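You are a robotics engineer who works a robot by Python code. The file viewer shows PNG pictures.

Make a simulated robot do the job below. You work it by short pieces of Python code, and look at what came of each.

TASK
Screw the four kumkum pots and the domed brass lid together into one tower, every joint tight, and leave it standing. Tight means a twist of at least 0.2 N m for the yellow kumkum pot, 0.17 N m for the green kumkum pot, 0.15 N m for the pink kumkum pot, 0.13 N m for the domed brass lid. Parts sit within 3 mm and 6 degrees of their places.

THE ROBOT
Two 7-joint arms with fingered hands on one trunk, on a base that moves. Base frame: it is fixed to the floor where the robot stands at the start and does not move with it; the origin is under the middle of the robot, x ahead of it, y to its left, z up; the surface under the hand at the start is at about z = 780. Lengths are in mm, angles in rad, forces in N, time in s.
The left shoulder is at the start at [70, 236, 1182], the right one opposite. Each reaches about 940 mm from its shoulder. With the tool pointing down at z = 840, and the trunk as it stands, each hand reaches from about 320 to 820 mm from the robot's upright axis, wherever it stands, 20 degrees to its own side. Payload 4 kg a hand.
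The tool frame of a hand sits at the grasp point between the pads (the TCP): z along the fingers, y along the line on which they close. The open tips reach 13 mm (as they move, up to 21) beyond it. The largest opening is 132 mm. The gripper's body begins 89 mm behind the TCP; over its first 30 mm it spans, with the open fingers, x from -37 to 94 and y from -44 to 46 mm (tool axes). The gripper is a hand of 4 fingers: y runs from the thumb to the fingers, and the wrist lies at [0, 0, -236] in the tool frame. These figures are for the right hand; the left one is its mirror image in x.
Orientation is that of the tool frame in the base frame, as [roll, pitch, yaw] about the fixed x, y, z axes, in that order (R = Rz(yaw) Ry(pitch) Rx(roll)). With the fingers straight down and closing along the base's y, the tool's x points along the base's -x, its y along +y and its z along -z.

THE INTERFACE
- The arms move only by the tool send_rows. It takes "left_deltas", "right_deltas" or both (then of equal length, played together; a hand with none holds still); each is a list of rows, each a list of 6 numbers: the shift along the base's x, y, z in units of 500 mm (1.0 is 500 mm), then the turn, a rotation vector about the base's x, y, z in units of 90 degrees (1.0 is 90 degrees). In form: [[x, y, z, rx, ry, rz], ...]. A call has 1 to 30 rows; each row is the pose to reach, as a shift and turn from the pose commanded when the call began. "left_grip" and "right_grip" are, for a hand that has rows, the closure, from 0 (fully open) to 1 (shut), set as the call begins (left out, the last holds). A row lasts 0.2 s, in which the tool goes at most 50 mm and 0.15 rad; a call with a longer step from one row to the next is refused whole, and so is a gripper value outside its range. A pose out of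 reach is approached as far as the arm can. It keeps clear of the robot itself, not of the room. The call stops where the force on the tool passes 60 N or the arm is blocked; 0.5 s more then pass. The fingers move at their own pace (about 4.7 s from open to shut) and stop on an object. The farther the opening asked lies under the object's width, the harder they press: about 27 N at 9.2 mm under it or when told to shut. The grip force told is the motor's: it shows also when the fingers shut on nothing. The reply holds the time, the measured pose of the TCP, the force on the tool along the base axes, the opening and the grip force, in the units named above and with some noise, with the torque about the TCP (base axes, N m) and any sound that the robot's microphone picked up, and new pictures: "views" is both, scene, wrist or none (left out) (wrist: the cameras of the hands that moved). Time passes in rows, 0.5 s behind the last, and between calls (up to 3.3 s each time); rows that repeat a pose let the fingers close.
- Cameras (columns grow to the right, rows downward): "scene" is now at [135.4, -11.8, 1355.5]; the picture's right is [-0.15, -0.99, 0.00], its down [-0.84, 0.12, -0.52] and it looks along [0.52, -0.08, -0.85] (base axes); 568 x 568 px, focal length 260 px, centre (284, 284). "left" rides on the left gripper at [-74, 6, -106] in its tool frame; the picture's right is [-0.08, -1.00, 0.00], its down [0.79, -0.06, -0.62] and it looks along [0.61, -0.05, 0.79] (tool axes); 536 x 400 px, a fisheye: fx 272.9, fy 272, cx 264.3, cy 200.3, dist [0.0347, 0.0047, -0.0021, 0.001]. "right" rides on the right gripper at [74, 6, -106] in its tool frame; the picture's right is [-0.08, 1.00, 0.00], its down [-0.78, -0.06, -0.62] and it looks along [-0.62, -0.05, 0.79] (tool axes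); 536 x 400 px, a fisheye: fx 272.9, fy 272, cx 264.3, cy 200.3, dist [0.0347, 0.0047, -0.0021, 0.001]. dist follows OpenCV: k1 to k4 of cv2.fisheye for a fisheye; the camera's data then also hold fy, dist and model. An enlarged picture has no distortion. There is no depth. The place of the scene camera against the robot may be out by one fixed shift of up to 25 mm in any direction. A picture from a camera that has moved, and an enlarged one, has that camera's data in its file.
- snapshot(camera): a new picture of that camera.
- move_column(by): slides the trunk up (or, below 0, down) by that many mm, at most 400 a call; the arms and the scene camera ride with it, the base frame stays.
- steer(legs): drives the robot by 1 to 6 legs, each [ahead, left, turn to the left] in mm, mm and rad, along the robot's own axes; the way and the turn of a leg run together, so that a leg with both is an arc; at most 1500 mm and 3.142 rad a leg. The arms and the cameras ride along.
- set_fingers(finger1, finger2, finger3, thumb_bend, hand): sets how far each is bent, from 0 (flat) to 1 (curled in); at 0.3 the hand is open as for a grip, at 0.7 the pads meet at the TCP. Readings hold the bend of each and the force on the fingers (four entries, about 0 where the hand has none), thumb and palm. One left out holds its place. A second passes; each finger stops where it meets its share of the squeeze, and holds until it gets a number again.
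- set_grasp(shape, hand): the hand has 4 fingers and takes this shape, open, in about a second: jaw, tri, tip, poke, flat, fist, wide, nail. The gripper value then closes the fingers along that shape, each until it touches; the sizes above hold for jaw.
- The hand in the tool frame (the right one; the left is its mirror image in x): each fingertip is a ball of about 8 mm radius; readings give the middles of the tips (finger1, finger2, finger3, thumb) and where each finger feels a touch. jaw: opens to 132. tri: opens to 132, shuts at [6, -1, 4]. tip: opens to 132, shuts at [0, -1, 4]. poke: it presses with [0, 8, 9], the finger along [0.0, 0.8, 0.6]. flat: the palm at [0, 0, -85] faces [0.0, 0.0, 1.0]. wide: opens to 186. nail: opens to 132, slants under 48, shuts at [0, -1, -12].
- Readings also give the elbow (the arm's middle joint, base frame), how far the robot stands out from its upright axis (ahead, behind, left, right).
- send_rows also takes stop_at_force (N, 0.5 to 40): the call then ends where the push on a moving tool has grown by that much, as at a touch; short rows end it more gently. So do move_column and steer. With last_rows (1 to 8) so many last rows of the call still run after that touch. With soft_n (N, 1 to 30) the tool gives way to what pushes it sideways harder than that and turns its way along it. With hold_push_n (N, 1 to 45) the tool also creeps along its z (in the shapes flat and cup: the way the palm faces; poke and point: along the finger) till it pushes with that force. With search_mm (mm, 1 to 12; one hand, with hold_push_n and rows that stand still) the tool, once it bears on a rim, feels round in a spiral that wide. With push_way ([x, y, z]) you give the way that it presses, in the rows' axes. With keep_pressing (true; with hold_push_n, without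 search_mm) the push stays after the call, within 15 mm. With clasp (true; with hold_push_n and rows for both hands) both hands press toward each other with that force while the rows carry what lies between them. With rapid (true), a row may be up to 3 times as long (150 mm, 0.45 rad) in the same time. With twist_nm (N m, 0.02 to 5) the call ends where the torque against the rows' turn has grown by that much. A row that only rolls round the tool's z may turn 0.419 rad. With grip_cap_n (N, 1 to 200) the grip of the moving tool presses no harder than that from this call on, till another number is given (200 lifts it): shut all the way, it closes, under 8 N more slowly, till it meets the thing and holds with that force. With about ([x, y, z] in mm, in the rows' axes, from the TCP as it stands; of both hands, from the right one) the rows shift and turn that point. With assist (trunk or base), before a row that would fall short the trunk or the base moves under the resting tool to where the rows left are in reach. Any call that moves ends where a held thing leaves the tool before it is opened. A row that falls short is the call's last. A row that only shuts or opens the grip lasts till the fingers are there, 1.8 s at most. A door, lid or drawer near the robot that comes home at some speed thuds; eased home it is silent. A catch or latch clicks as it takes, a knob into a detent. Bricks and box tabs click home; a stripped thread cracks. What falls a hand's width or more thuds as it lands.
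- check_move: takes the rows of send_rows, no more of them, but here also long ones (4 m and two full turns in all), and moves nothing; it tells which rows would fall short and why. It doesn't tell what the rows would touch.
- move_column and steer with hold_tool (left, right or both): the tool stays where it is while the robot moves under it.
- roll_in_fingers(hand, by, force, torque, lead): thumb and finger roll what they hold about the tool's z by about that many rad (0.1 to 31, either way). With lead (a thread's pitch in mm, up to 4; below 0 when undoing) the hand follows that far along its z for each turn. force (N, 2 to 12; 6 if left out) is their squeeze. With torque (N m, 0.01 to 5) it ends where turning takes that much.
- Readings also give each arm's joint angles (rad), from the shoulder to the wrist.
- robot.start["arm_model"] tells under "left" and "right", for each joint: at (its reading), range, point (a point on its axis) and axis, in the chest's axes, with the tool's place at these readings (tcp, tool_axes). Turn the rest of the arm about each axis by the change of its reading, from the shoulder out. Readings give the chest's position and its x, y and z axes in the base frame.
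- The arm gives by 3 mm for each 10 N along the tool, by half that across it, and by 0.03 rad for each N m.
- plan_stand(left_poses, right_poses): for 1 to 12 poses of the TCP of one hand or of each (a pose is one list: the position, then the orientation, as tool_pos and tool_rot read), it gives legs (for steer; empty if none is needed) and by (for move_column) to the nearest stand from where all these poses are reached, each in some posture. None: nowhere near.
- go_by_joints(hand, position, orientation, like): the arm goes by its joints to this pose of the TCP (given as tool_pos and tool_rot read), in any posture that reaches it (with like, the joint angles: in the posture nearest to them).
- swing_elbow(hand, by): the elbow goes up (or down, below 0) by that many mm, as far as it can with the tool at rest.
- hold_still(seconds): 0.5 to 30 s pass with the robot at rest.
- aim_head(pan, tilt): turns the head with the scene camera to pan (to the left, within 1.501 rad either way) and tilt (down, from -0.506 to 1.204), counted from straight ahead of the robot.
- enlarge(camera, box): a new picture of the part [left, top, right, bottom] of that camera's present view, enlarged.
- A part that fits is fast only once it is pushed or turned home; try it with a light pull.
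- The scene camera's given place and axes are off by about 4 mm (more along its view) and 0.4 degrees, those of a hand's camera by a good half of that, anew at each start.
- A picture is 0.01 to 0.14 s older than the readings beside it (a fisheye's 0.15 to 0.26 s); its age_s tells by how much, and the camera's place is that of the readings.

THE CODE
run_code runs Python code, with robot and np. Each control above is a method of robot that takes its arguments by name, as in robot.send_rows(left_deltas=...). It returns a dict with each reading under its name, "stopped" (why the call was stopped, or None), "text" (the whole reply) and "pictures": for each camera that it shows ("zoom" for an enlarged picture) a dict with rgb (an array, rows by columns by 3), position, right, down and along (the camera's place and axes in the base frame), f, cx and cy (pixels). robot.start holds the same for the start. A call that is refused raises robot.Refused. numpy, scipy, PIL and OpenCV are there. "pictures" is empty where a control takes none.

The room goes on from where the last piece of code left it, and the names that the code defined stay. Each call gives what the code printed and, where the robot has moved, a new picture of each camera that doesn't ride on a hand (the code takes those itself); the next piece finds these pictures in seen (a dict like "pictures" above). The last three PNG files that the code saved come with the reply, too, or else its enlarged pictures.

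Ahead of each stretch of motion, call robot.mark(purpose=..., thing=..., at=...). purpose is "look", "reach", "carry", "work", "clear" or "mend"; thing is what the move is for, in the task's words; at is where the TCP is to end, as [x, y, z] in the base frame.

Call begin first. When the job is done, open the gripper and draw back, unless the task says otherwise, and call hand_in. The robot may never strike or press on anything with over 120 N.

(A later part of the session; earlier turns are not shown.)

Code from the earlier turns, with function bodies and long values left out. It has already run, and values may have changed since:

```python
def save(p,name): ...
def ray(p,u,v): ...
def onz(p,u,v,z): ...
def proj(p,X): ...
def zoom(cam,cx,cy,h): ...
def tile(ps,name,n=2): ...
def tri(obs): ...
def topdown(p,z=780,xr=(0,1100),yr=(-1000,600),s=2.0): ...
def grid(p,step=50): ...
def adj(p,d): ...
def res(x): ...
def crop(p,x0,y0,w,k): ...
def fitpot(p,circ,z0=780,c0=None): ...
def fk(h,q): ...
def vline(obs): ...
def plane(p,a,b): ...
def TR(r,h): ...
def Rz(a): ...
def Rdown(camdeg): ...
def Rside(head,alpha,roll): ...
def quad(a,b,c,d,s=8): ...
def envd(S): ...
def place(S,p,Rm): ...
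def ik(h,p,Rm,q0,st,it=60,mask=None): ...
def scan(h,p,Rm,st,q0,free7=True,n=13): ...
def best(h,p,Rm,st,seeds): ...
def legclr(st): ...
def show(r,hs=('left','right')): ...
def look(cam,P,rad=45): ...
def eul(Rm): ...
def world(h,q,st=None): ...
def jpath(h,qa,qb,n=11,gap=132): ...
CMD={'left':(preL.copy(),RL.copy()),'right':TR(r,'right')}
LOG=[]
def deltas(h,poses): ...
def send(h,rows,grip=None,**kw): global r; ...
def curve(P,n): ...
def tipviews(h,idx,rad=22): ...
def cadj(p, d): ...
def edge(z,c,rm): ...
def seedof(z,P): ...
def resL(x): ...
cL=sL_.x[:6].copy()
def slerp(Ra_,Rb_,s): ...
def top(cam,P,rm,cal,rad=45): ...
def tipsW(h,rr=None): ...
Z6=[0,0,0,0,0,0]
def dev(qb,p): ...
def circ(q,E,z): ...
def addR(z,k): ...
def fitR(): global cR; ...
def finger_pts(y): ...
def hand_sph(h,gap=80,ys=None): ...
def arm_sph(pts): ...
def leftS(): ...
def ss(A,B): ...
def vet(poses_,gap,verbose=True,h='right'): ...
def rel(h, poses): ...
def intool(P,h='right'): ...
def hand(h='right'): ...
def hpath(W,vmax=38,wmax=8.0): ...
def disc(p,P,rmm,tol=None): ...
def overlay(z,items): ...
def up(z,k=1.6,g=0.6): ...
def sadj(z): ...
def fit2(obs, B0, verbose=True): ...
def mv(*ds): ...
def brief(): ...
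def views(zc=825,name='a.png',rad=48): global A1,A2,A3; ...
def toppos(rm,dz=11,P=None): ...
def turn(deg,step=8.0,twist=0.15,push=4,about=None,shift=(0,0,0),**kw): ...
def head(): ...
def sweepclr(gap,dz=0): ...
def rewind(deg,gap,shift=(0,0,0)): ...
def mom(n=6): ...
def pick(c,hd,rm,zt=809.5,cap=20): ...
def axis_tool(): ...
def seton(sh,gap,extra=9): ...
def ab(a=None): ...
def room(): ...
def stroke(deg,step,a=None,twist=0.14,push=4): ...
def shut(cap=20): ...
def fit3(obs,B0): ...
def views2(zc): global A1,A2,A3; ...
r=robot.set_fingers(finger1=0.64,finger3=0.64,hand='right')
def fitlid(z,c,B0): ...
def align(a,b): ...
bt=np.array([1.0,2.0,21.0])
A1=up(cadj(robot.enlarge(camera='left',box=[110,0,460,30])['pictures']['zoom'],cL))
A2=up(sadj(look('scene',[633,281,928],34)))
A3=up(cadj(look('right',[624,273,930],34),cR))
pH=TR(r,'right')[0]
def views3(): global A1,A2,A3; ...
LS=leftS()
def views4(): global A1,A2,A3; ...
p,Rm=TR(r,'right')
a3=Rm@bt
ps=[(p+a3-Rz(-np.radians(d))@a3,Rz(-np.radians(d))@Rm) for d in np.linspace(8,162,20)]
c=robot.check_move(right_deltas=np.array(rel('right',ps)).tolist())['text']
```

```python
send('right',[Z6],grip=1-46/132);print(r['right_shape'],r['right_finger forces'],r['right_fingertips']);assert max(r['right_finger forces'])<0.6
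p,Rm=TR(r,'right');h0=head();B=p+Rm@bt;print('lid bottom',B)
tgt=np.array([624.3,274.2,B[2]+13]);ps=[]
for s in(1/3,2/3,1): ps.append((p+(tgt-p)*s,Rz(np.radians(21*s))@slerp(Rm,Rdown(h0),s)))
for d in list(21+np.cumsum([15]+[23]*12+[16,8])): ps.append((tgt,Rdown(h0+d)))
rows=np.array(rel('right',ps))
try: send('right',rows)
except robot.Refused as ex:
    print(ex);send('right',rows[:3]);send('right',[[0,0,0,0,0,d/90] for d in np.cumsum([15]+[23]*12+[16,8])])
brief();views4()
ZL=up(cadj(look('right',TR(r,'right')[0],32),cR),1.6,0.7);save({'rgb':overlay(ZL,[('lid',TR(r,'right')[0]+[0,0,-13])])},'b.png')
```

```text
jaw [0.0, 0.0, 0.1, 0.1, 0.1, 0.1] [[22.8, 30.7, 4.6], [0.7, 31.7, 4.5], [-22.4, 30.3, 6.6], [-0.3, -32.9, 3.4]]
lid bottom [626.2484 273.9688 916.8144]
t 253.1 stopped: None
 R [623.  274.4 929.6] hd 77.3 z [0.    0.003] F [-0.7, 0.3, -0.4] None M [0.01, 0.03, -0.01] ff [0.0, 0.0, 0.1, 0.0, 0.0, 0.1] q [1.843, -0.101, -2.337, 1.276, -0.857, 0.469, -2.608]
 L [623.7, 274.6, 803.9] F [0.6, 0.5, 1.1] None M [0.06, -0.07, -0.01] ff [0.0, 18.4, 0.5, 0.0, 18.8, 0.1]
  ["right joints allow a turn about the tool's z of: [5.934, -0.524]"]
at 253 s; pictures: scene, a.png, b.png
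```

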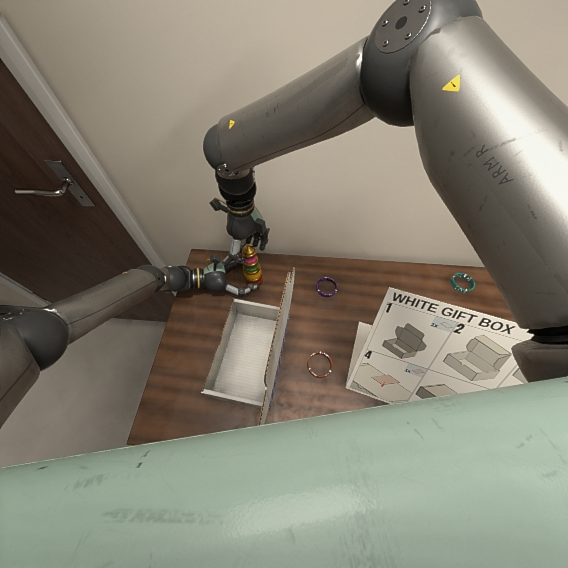

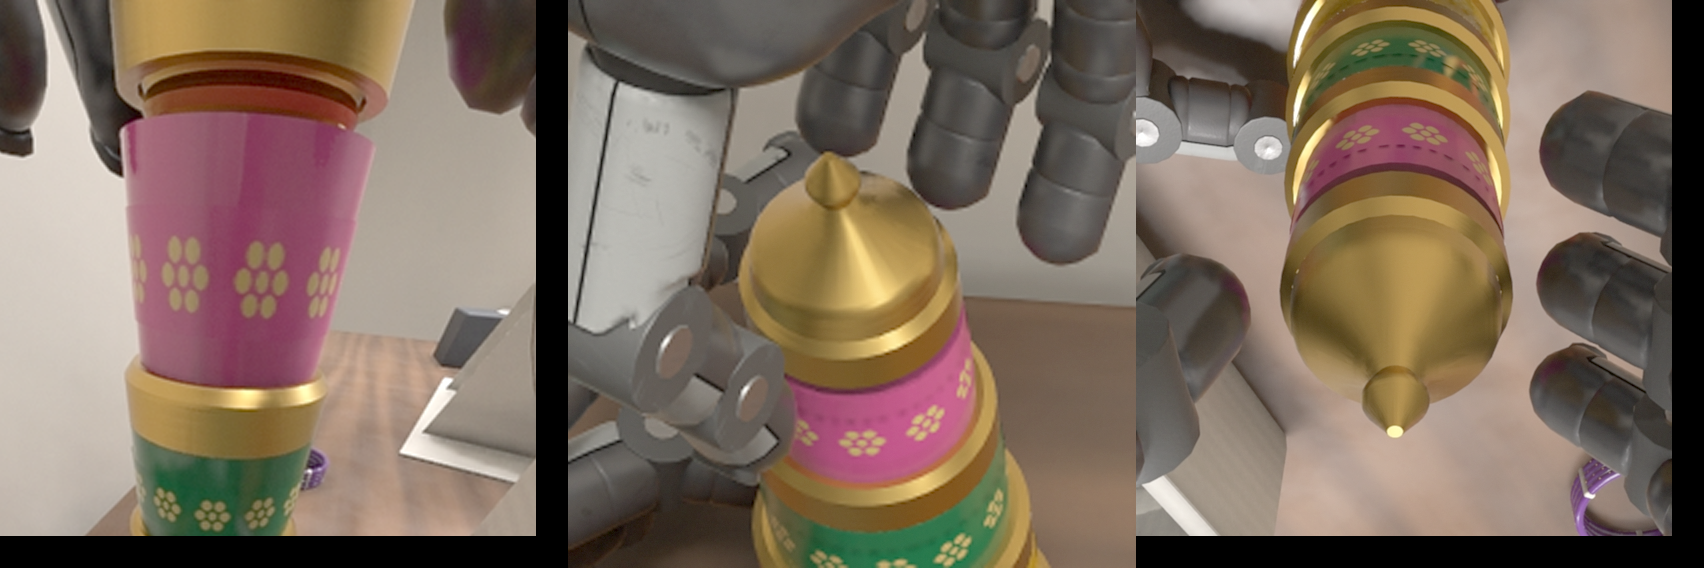

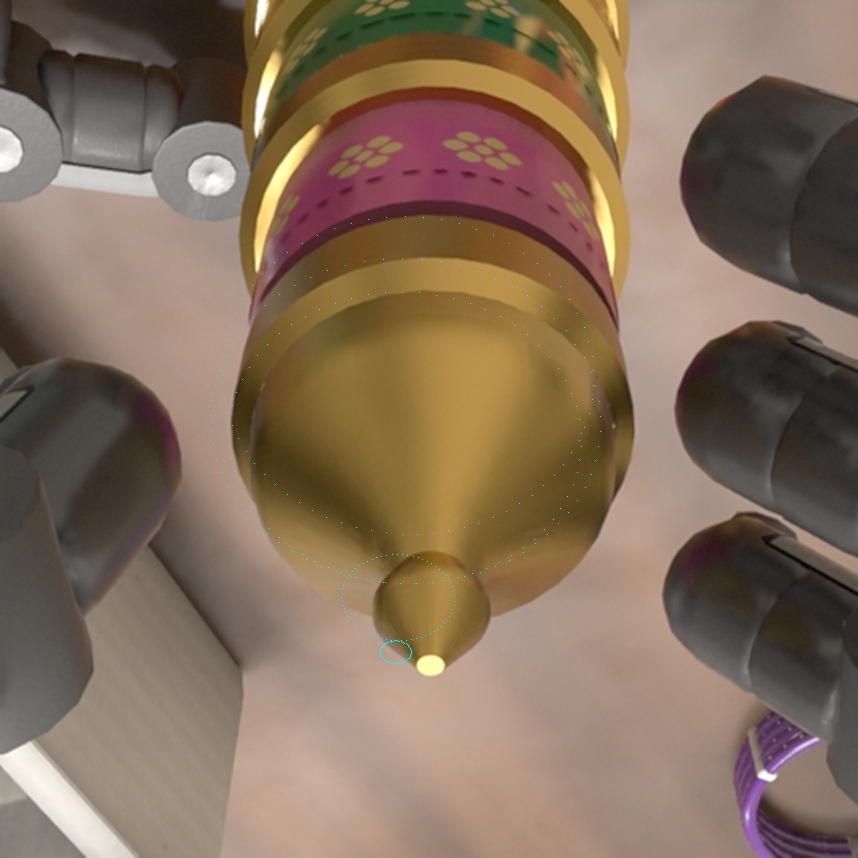

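```python
shut()
if r['right_finger forces'][4]<8: r=robot.hold_still(seconds=0.5);print(r['right_finger forces'],r['right_touch'])
a_=axis_tool()[0];print(axis_tool());assert np.linalg.norm(a_)<3
stroke(338,14,a_,twist=0.13,push=3);print(r['right_touch'],r['right_fingertips']);views4()
```

```text
shut 256.2 [8.7, 8.1, 7.0, 0.0, 17.3, 0.1] 19.7 [[17.7, 7.1, 4.6], [0.0, 19.4, 4.9], [-18.1, -0.7, 3.9], [1.1, -18.6, 3.6]]
(array([0.4274, 0.3613]), np.float64(18.780189485082))
t 261.7 stopped: None
 R [623.6 274.9 926. ] hd 99.1 z [-0.003  0.002] F [-0.2, -0.4, 2.0] None M [-0.02, -0.01, 0.14] ff [19.3, 10.2, 16.0, 0.0, 17.8, 0.0] q [1.438, 0.023, -1.585, 1.037, -1.484, -0.105, 2.861]
 L [623.7, 274.3, 804.0] F [1.0, 0.4, -0.5] None M [0.04, -0.04, -0.1] ff [0.1, 19.6, 0.6, 0.0, 18.6, 0.0]
  ["right joints allow a turn about the tool's z of: [0.0, -6.283]"]
[[17.3, 3.6, 6.0], [-1.3, 18.2, 4.1], [-17.9, 0.8, 2.7], [0.9, -17.8, 3.0]] [[22.5, 4.9, 4.1], [0.4, 24.9, 5.0], [-23.7, 0.3, 4.3], [0.1, -24.2, 3.0]]
at 262 s; pictures: scene, a.png
```

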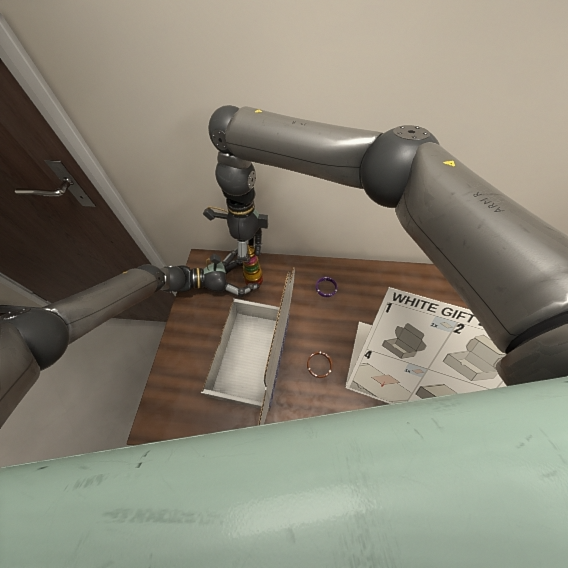

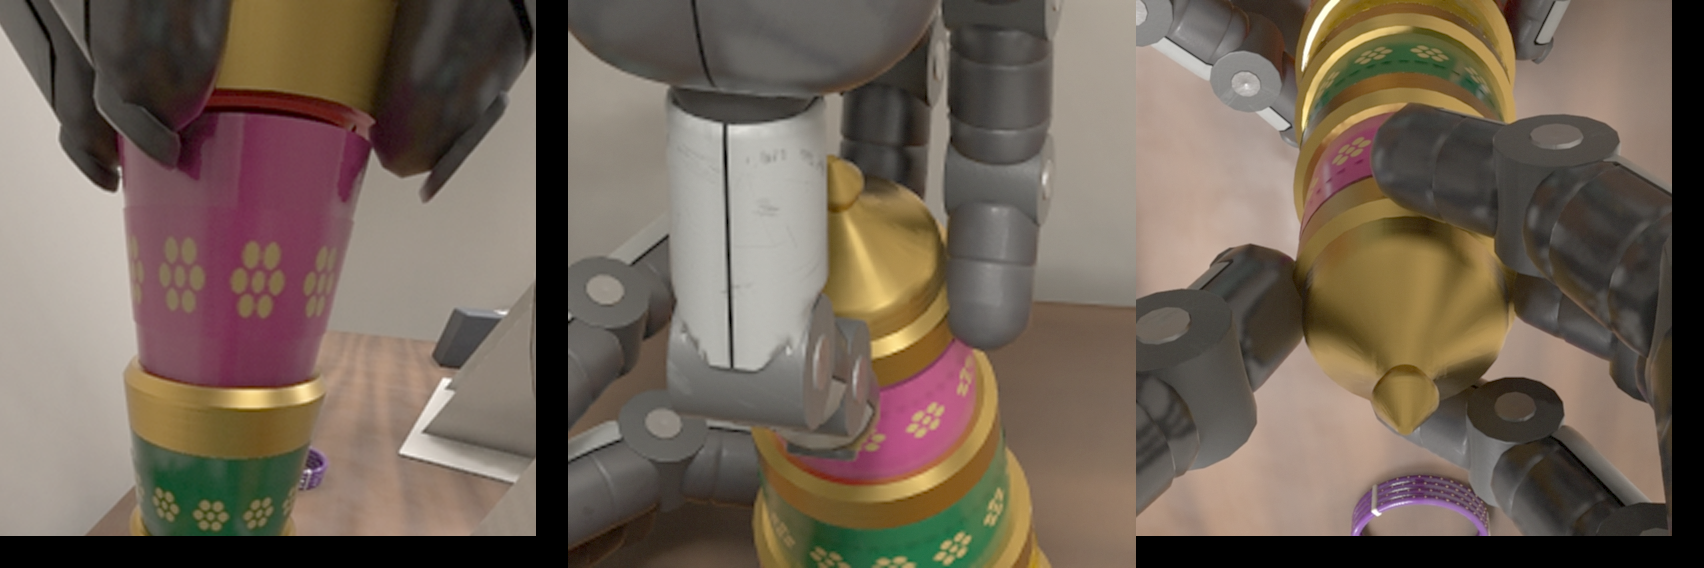

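```python
rewind(290,45,shift=[0.3,0,4.5])
p=TR(r,'right')[0];ZL=up(cadj(look('right',p,32),cR),1.6,0.7);save({'rgb':overlay(ZL,[('lid',p+[0,0,-14])])},'b.png');views4()
```

```text
open 263.8 45.5 [[23.3, 31.3, 5.1], [0.6, 30.7, 5.3], [-23.1, 29.9, 5.5], [0.7, -31.6, 3.6]] [0.0, 0.1, 0.0, 0.0, 0.0, 0.1]
t 267.2 stopped: None
 R [623.4 273.7 930.4] hd 28.8 z [ 0.002 -0.001] F [0.0, 0.1, -0.2] None M [-0.01, 0.0, 0.02] ff [0.0, 0.0, 0.0, 0.0, 0.1, 0.0] q [1.796, -0.077, -2.253, 1.244, -0.96, 0.421, -1.833]
 L [623.7, 274.5, 803.8] F [-1.0, 0.9, 0.4] None M [0.06, -0.06, 0.02] ff [0.0, 18.5, 0.5, 0.0, 19.0, 0.1]
  ["right joints allow a turn about the tool's z of: [5.061, -1.396]"]
at 267 s; pictures: scene, b.png, a.png
```

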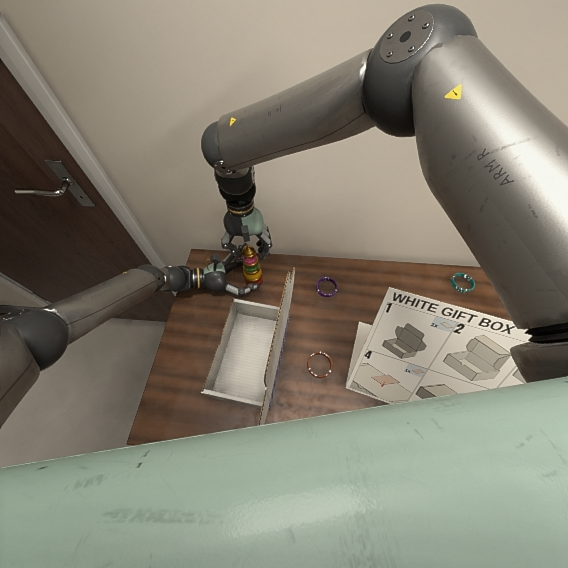

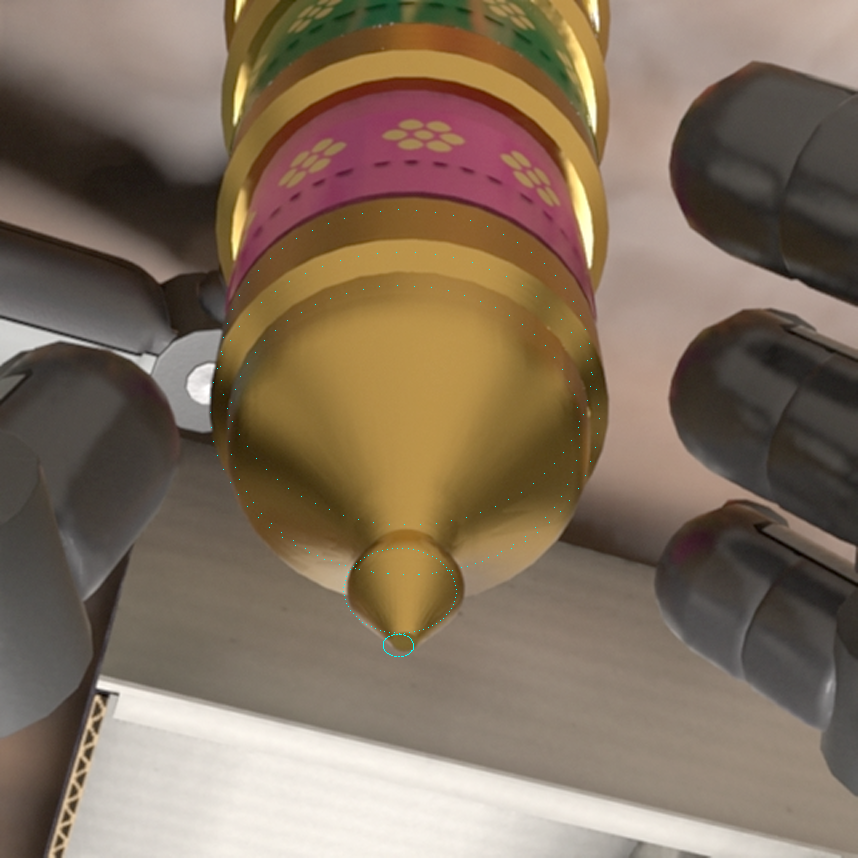

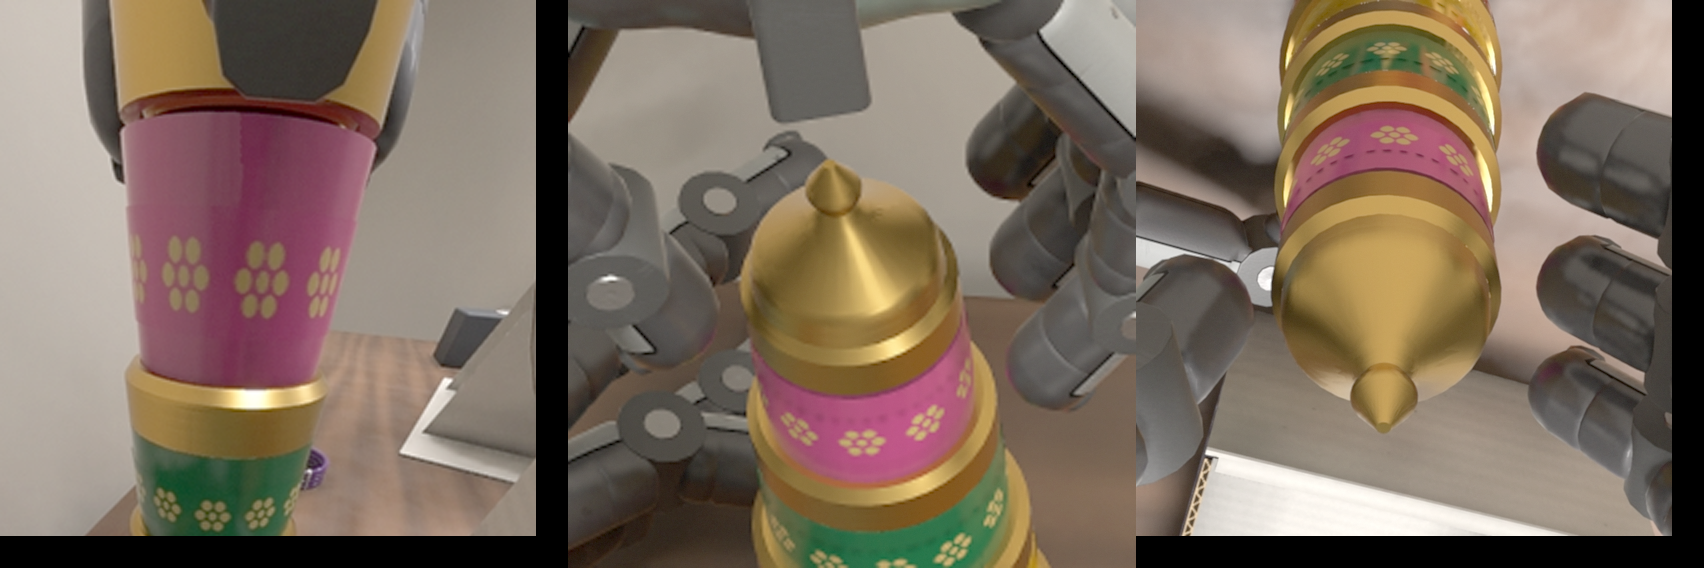

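```python
shut()
if r['right_finger forces'][4]<8: r=robot.hold_still(seconds=0.7);print(r['right_finger forces'],r['right_touch'])
a_=axis_tool()[0];print(axis_tool(),r['right_fingertips']);brief();assert np.linalg.norm(a_)<3
turn(180,12,0.13,0,about=ab(a_),shift=(0,0,-0.5));print(r['right_touch'],r['right_fingertips']);views4()
```

```text
shut 269.5 [6.4, 4.3, 5.3, 0.1, 11.7, 0.0] 14.1 [[18.2, 7.3, 4.1], [0.0, 18.5, 3.6], [-17.1, 4.6, 3.6], [0.1, -17.1, 2.8]]
(array([0.9536, 0.7947]), np.float64(18.134950546510694)) [[23.3, 8.0, 4.5], [-0.5, 25.1, 5.0], [-23.4, 6.6, 5.6], [0.3, -24.0, 2.4]]
t 269.5 stopped: None
 R [623.6 274.  928.9] hd 28.9 z [ 0.001 -0.004] F [0.0, 0.0, -0.2] [-0.09, 0.39, 0.1] M [0.0, -0.03, 0.01] ff [6.4, 4.3, 5.3, 0.1, 11.7, 0.0] q [1.796, -0.079, -2.255, 1.243, -0.96, 0.422, -1.834]
 L [623.8, 274.3, 804.0] F [-0.1, -0.5, 1.1] [-0.05, -0.09, 0.61] M [0.04, -0.07, 0.01] ff [0.1, 18.6, 0.4, 0.0, 19.3, 0.0]
  ["right joints allow a turn about the tool's z of: [5.061, -1.396]"]
t 273.3 stopped: None
 R [626.  273.4 928.8] hd 209.1 z [-0.003 -0.006] F [-1.6, 0.0, -0.3] None M [0.02, 0.02, 0.01] ff [6.8, 4.9, 6.1, 0.0, 11.0, 0.0] q [1.609, 0.0, -1.911, 1.121, -1.283, 0.182, 1.072]
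 L [624.0, 274.4, 804.1] F [0.0, 0.6, 2.1] None M [0.04, 0.04, -0.01] ff [0.0, 19.0, 0.4, 0.1, 18.8, 0.0]
  ["right joints allow a turn about the tool's z of: [1.92, -4.538]"]
[[18.6, 7.3, 4.1], [0.0, 20.0, 4.9], [-17.9, 5.7, 4.5], [-0.5, -17.7, 4.1]] [[23.3, 8.0, 4.5], [-0.5, 25.1, 5.0], [-23.4, 6.6, 5.6], [0.3, -24.0, 2.4]]
at 273 s; pictures: scene, a.png
```

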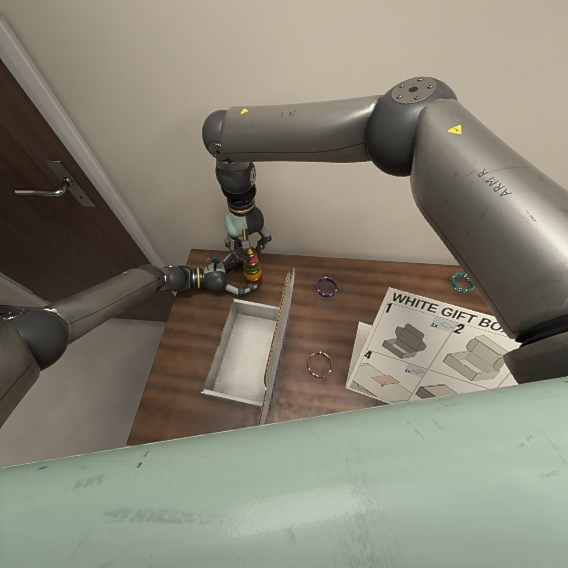

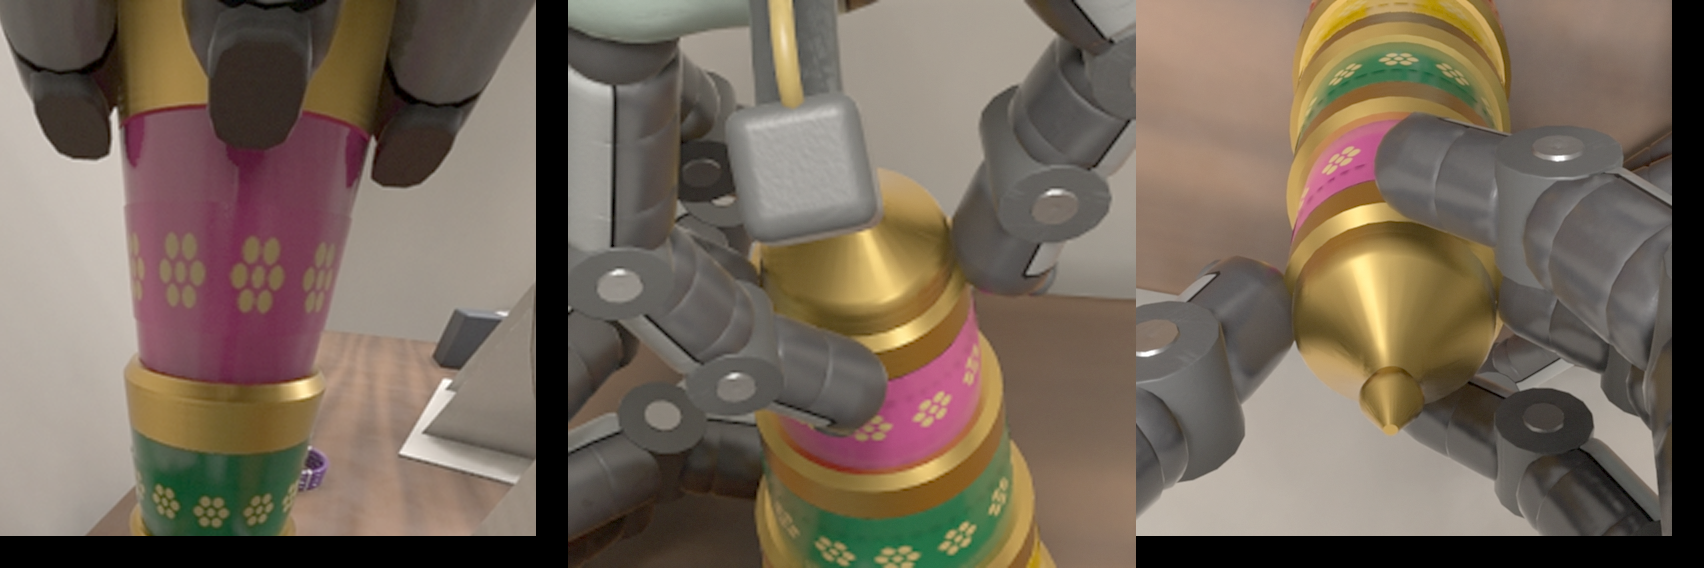

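```python
turn(72,4,0.10,0,about=ab(a_))
if r['stopped']: turn(9,1.3,0.25,0,about=ab(a_))
print(r['right_touch']);views4()
```

```text
t 276.1 stopped: stopped in row 11 (right hand): the torque grew by the amount asked; the commanded pose is now the measured one
 R [626.  272.6 929.2] hd 168.2 z [-0.006 -0.005] F [-1.1, -1.0, -0.1] None M [0.0, 0.01, 0.07] ff [11.0, 7.8, 9.4, 0.1, 17.6, 0.1] q [1.62, -0.003, -1.932, 1.127, -1.264, 0.201, 1.796]
 L [623.7, 274.4, 804.1] F [0.0, 0.1, 0.7] None M [-0.03, 0.02, -0.06] ff [0.0, 19.3, 0.7, 0.0, 18.8, 0.1]
  ["right joints allow a turn about the tool's z of: [1.222, -5.236]", 'stopped in row 11 (right hand): the torque grew by the amount asked; the commanded pose is now the measured one']
t 277.9 stopped: None
 R [624.1 273.5 928.8] hd 159.7 z [-0.003 -0.002] F [0.0, -1.0, 0.3] None M [-0.01, 0.01, 0.19] ff [11.8, 8.5, 9.9, 0.0, 17.7, 0.0] q [1.637, -0.002, -1.96, 1.154, -1.236, 0.215, 1.97]
 L [623.7, 274.3, 804.0] F [0.5, 1.4, 1.0] None M [0.0, -0.03, -0.18] ff [0.0, 19.6, 0.7, 0.1, 18.9, 0.0]
  ["right joints allow a turn about the tool's z of: [1.047, -5.411]"]
[[17.5, 5.9, 4.5], [-1.4, 20.0, 4.6], [-17.5, 5.3, 3.7], [1.7, -16.8, 3.4]]
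at 278 s; pictures: scene, a.png
```

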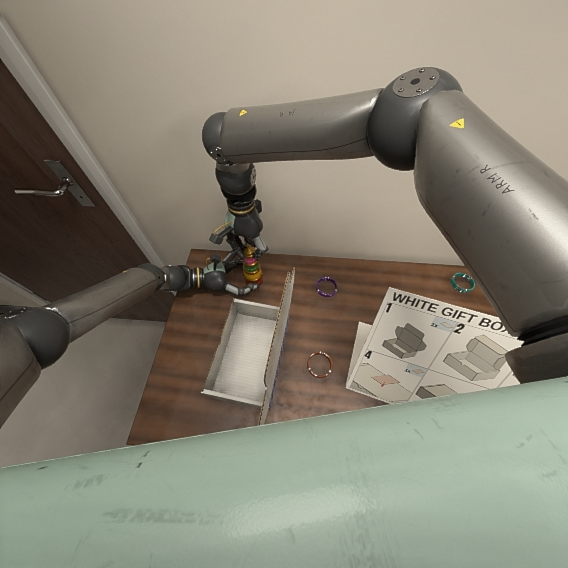

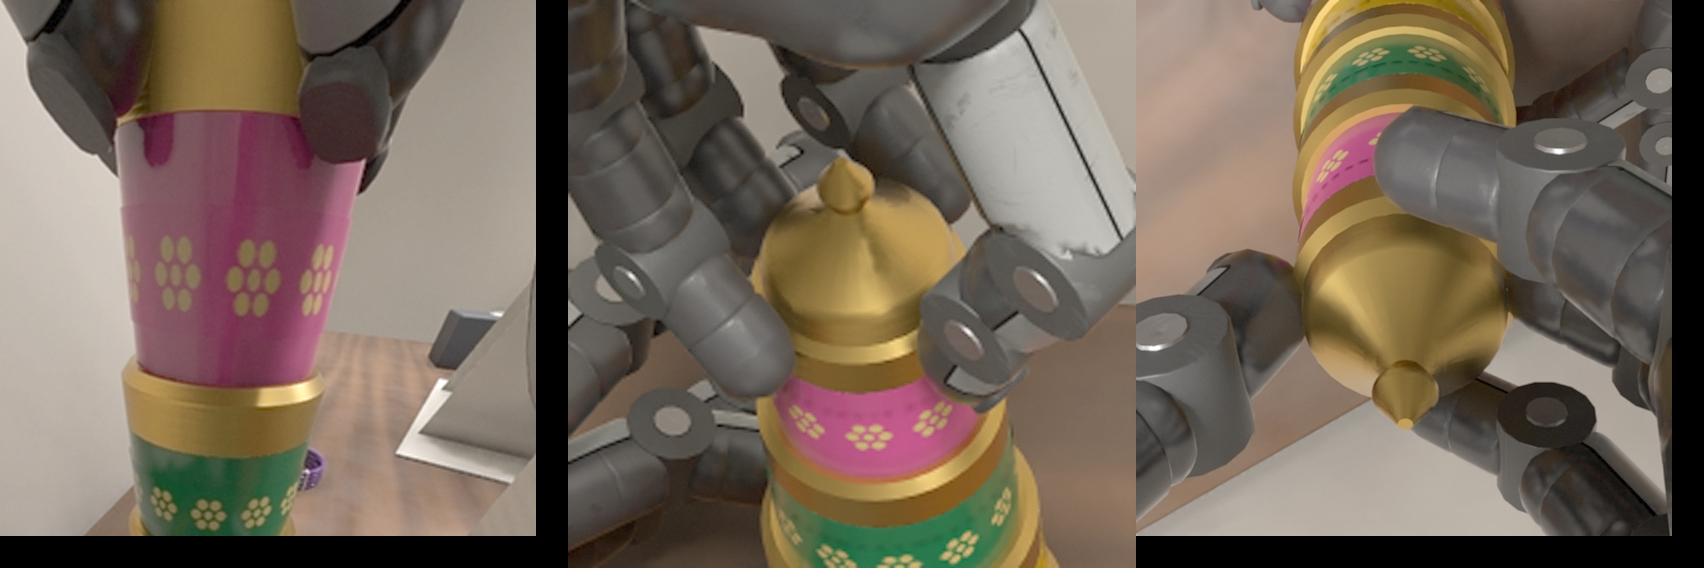

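```python
turn(3,1,0.09,0,about=ab(a_))
print([ (x['t'],l) for x in LOG for l in x['text'].split('\n') if any(w in l.lower() for w in('sound','crack','thud','click','heard'))])
CMD['right']=TR(r,'right');p0=CMD['right'][0];h0=head()
pathR=hpath([[*p0,h0],[624,273,985,h0],[622,235,1070,h0+8],[615,130,1130,h0+25],[610,60,1140,h0+35]],vmax=42)
vet(pathR,np.linspace(48,110,len(pathR)))
pl,Rl=TR(r,'left');zb=Rl[:,2]
pathL=[(p,Rl) for p in curve([pl,pl-zb*45+[0,0,4],pl-zb*95+[0,0,35],pl-zb*130+[0,0,110]],9)]
for p,Rm in pathL:
    H=place(hand_sph('left',ys=[100,60,100,62]),p,Rm);print(p.round(),envd(H).min().round(),(H[:,2]-H[:,3]).min().round(),(np.hypot(*(H[:,:2]-[624,270]).T)-H[:,3]-29).min().round(1))
print(robot.check_move(left_deltas=np.array(rel('left',pathL)).tolist())['text'][:40])
```

```text
t 279.1 stopped: None
 R [624.  274.  928.9] hd 156.5 z [-0.008 -0.001] F [-1.1, 0.4, -0.4] None M [-0.03, -0.01, 0.22] ff [12.2, 8.6, 9.7, 0.0, 17.9, 0.1] q [1.63, -0.003, -1.95, 1.14, -1.246, 0.215, 2.012]
 L [623.8, 274.2, 804.2] F [1.3, 0.2, 0.6] None M [-0.01, 0.04, -0.17] ff [0.1, 20.1, 0.6, 0.0, 18.7, 0.0]
  ["right joints allow a turn about the tool's z of: [1.047, -5.411]"]
[]
[624. 274. 941.] hd 156 env 63 arm 80 left 35 [ 1.64 -0.01 -1.95  1.14 -1.26  0.22  2.01] 
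[624. 274. 965.] hd 156 env 62 arm 80 left 49 [ 1.68  0.   -1.92  1.16 -1.29  0.24  2.02] 
[ 624.  271. 1001.] hd 157 env 63 arm 81 left 76 [ 1.74  0.02 -1.89  1.2  -1.33  0.28  2.02] 
[ 623.  257. 1038.] hd 160 env 68 arm 84 left 113 [ 1.81  0.07 -1.86  1.28 -1.38  0.31  1.99] 
[ 622.  234. 1071.] hd 165 env 77 arm 90 left 150 [ 1.87  0.15 -1.84  1.38 -1.41  0.33  1.93] 
[ 620.  204. 1097.] hd 170 env 88 arm 99 left 184 [ 1.92  0.24 -1.81  1.5  -1.44  0.36  1.86] 
[ 618.  169. 1117.] hd 176 env 96 arm 109 left 217 [ 1.97  0.34 -1.8   1.63 -1.46  0.37  1.78] 
[ 615.  131. 1130.] hd 181 env 103 arm 119 left 249 [ 2.02  0.44 -1.81  1.75 -1.47  0.39  1.69] 
[ 613.   96. 1137.] hd 186 env 88 arm 129 left 276 [ 2.06  0.54 -1.82  1.85 -1.47  0.41  1.61] 
[ 611.   72. 1140.] hd 190 env 83 arm 136 left 293 [ 2.09  0.6  -1.84  1.92 -1.47  0.41  1.54] 
[ 610.   60. 1140.] hd 191 env 81 arm 139 left 298 [ 2.1   0.64 -1.84  1.95 -1.47  0.42  1.51] 
every row is in reach
[617. 287. 808.] 27.0 784.0 24.7
[607. 304. 815.] 24.0 791.0 31.7
[597. 322. 827.] 23.0 803.0 44.0
[586. 341. 845.] 24.0 821.0 59.8
[578. 356. 866.] 32.0 842.0 73.7
[571. 367. 889.] 49.0 865.0 84.8
[566. 375. 912.] 57.0 888.0 93.4
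[563. 381. 932.] 59.0 908.0 98.9
[562. 383. 948.] 60.0 924.0 101.6
every row is in reach
left fingertips at
at 279 s; pictures: scene
```

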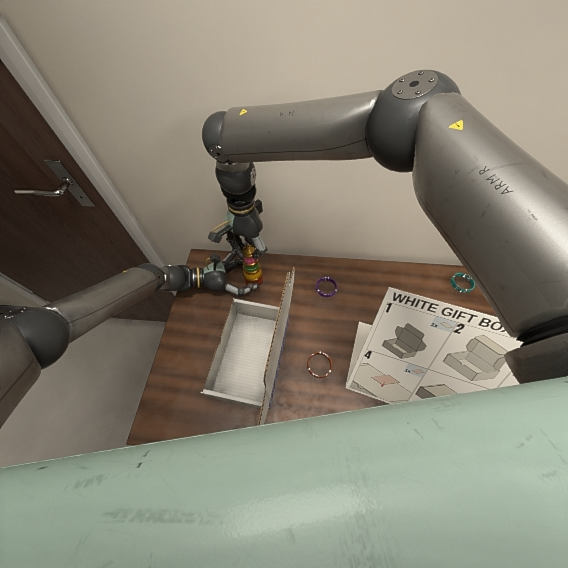

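```python
robot.mark(purpose='clear',thing='domed brass lid',at=[610,60,1140])
send('right',[Z6],grip=1-46/132);assert max(r['right_finger forces'])<0.6
send('right',rel('right',pathR),grip=0.0);brief()
robot.mark(purpose='clear',thing='red kumkum pot',at=pathL[-1][0].round().tolist())
send('left',[Z6],grip=1-82/132);show(r,['left']);print(r['left_shape'],r['left_fingertips'])
ff=r['left_finger forces'];assert max(ff[0],ff[1],ff[4])<0.6 and r['left_fingertips'][1][1]>42
send('left',rel('left',pathL),grip=0.0);show(r)
tile([look('scene',[633,281,865],105),robot.snapshot(camera='left')['pictures']['left'],look('left',[624,272,860],95),robot.enlarge(camera='right',box=[0,0,536,400])['pictures']['zoom']],'a.png',2)
```

```text
t 284.4 stopped: None
 R [ 610.    58.6 1141. ] hd 191.5 z [-0.008  0.004] F [-1.0, -0.1, 0.1] None M [-0.01, 0.0, -0.04] ff [0.0, 0.0, 0.0, 0.1, 0.0, 0.0] q [2.32, 0.586, -2.114, 1.995, -1.23, 0.518, 1.566]
 L [624.2, 272.7, 804.3] F [-0.5, 0.1, 0.0] None M [0.09, -0.1, -0.01] ff [0.1, 18.5, 0.6, 0.0, 19.1, 0.0]
  ["right joints allow a turn about the tool's z of: [1.396, -4.712]"]
t 286.2 stopped: None base [104.1, 11.3, 0.442] chest [105.1, 13.4, 1315.0]
  left pos [624.2, 272.7, 804.4] rot [3.023, 1.307, 1.969] F [0.3, 0.2, -0.1] M [-0.02, 0.04, 0.01] gap 81.9 gf 0.0
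    q [0.84, 0.435, -1.484, 0.84, -0.365, 0.899, 2.096] elbow [239.8, 466.7, 1097.5] ff [0.0, 0.1, 0.0, 0.0, 0.1, 0.0] bend [0.0, 0.45, 0.02, 0.45]
tip [[-24.0, 102.9, -13.0], [0.3, 48.9, 4.8], [22.9, 99.7, -10.4], [-0.2, -49.7, 2.6]]
t 289.1 stopped: None base [104.0, 11.3, 0.442] chest [105.6, 14.9, 1315.2]
  left pos [562.0, 382.7, 948.0] rot [3.021, 1.308, 1.96] F [0.1, -0.7, 0.6] M [0.0, 0.02, 0.0] gap 132.3 gf 0.0
    q [0.953, 0.899, -1.375, 1.337, -0.513, 0.88, 2.199] elbow [136.1, 569.3, 1182.0] ff [0.0, 0.0, 0.0, 0.1, 0.0, 0.0] bend [0.0, 0.3, 0.02, 0.28]
  right pos [607.4, 59.4, 1141.0] rot [3.136, -0.007, -2.941] F [-0.5, 0.0, -0.8] M [-0.01, -0.01, -0.01] gap 132.1 gf 0.0
    q [2.32, 0.586, -2.114, 1.993, -1.23, 0.52, 1.566] elbow [549.9, -225.1, 1509.8] ff [0.1, 0.0, 0.0, 0.0, 0.0, 0.0] bend [0.29, 0.3, 0.3, 0.29]
at 289 s; pictures: scene, a.png
```

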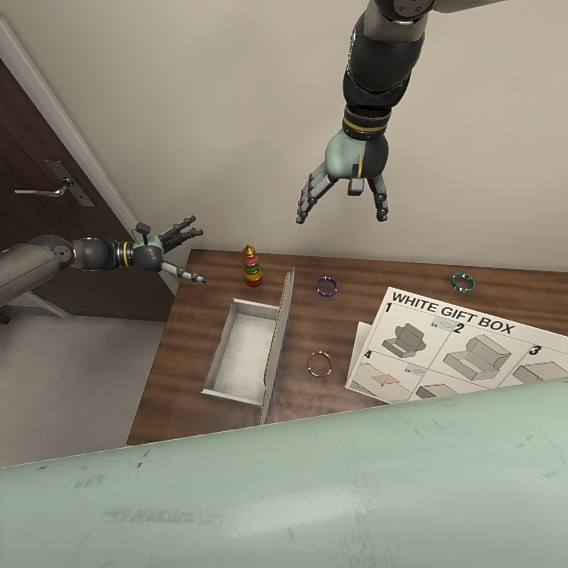

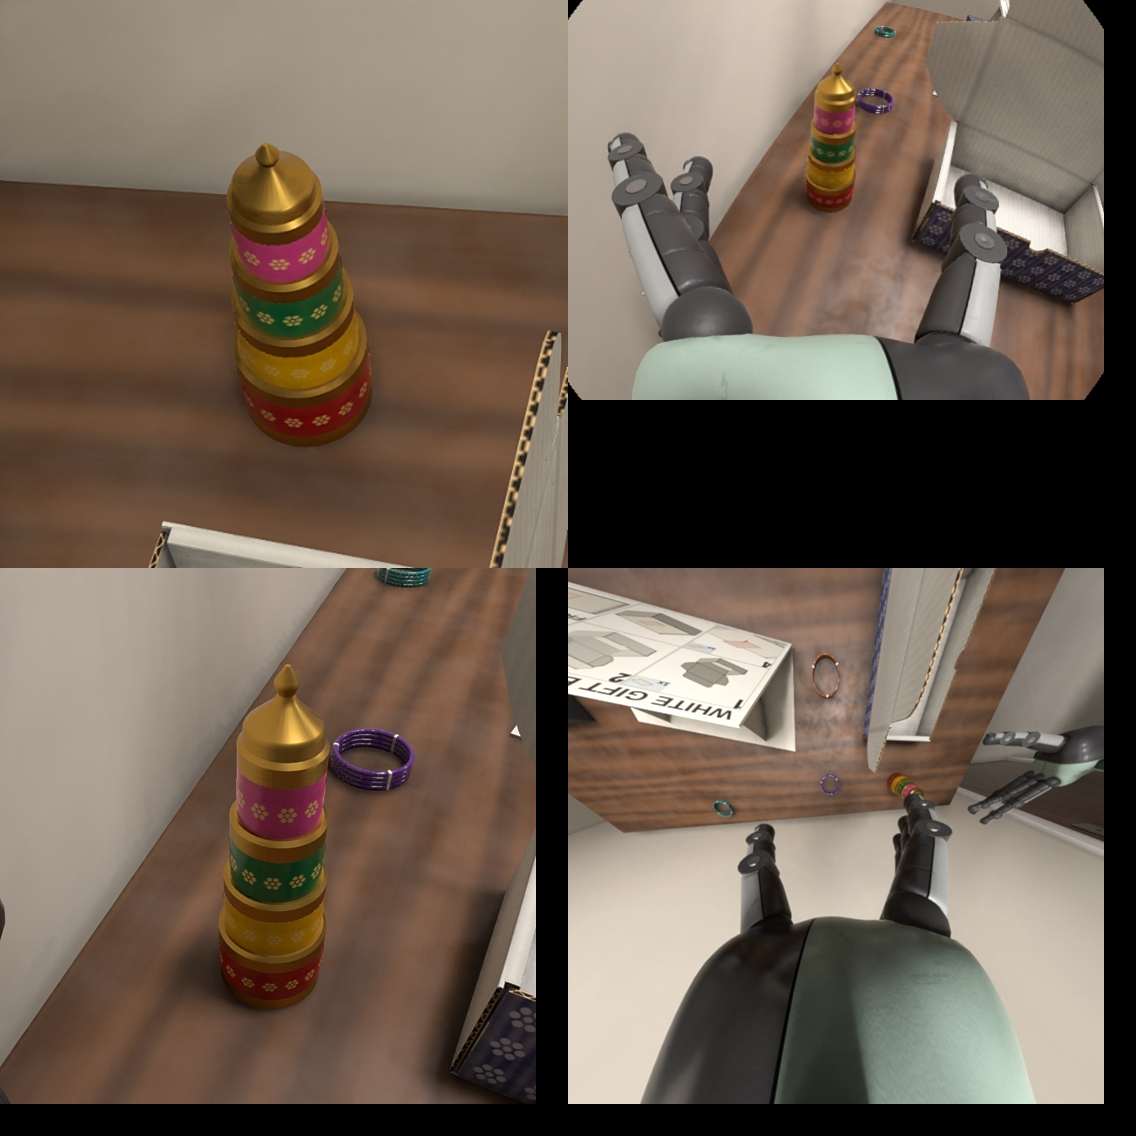

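Request:
hand_in()

```text
Handed in.
```

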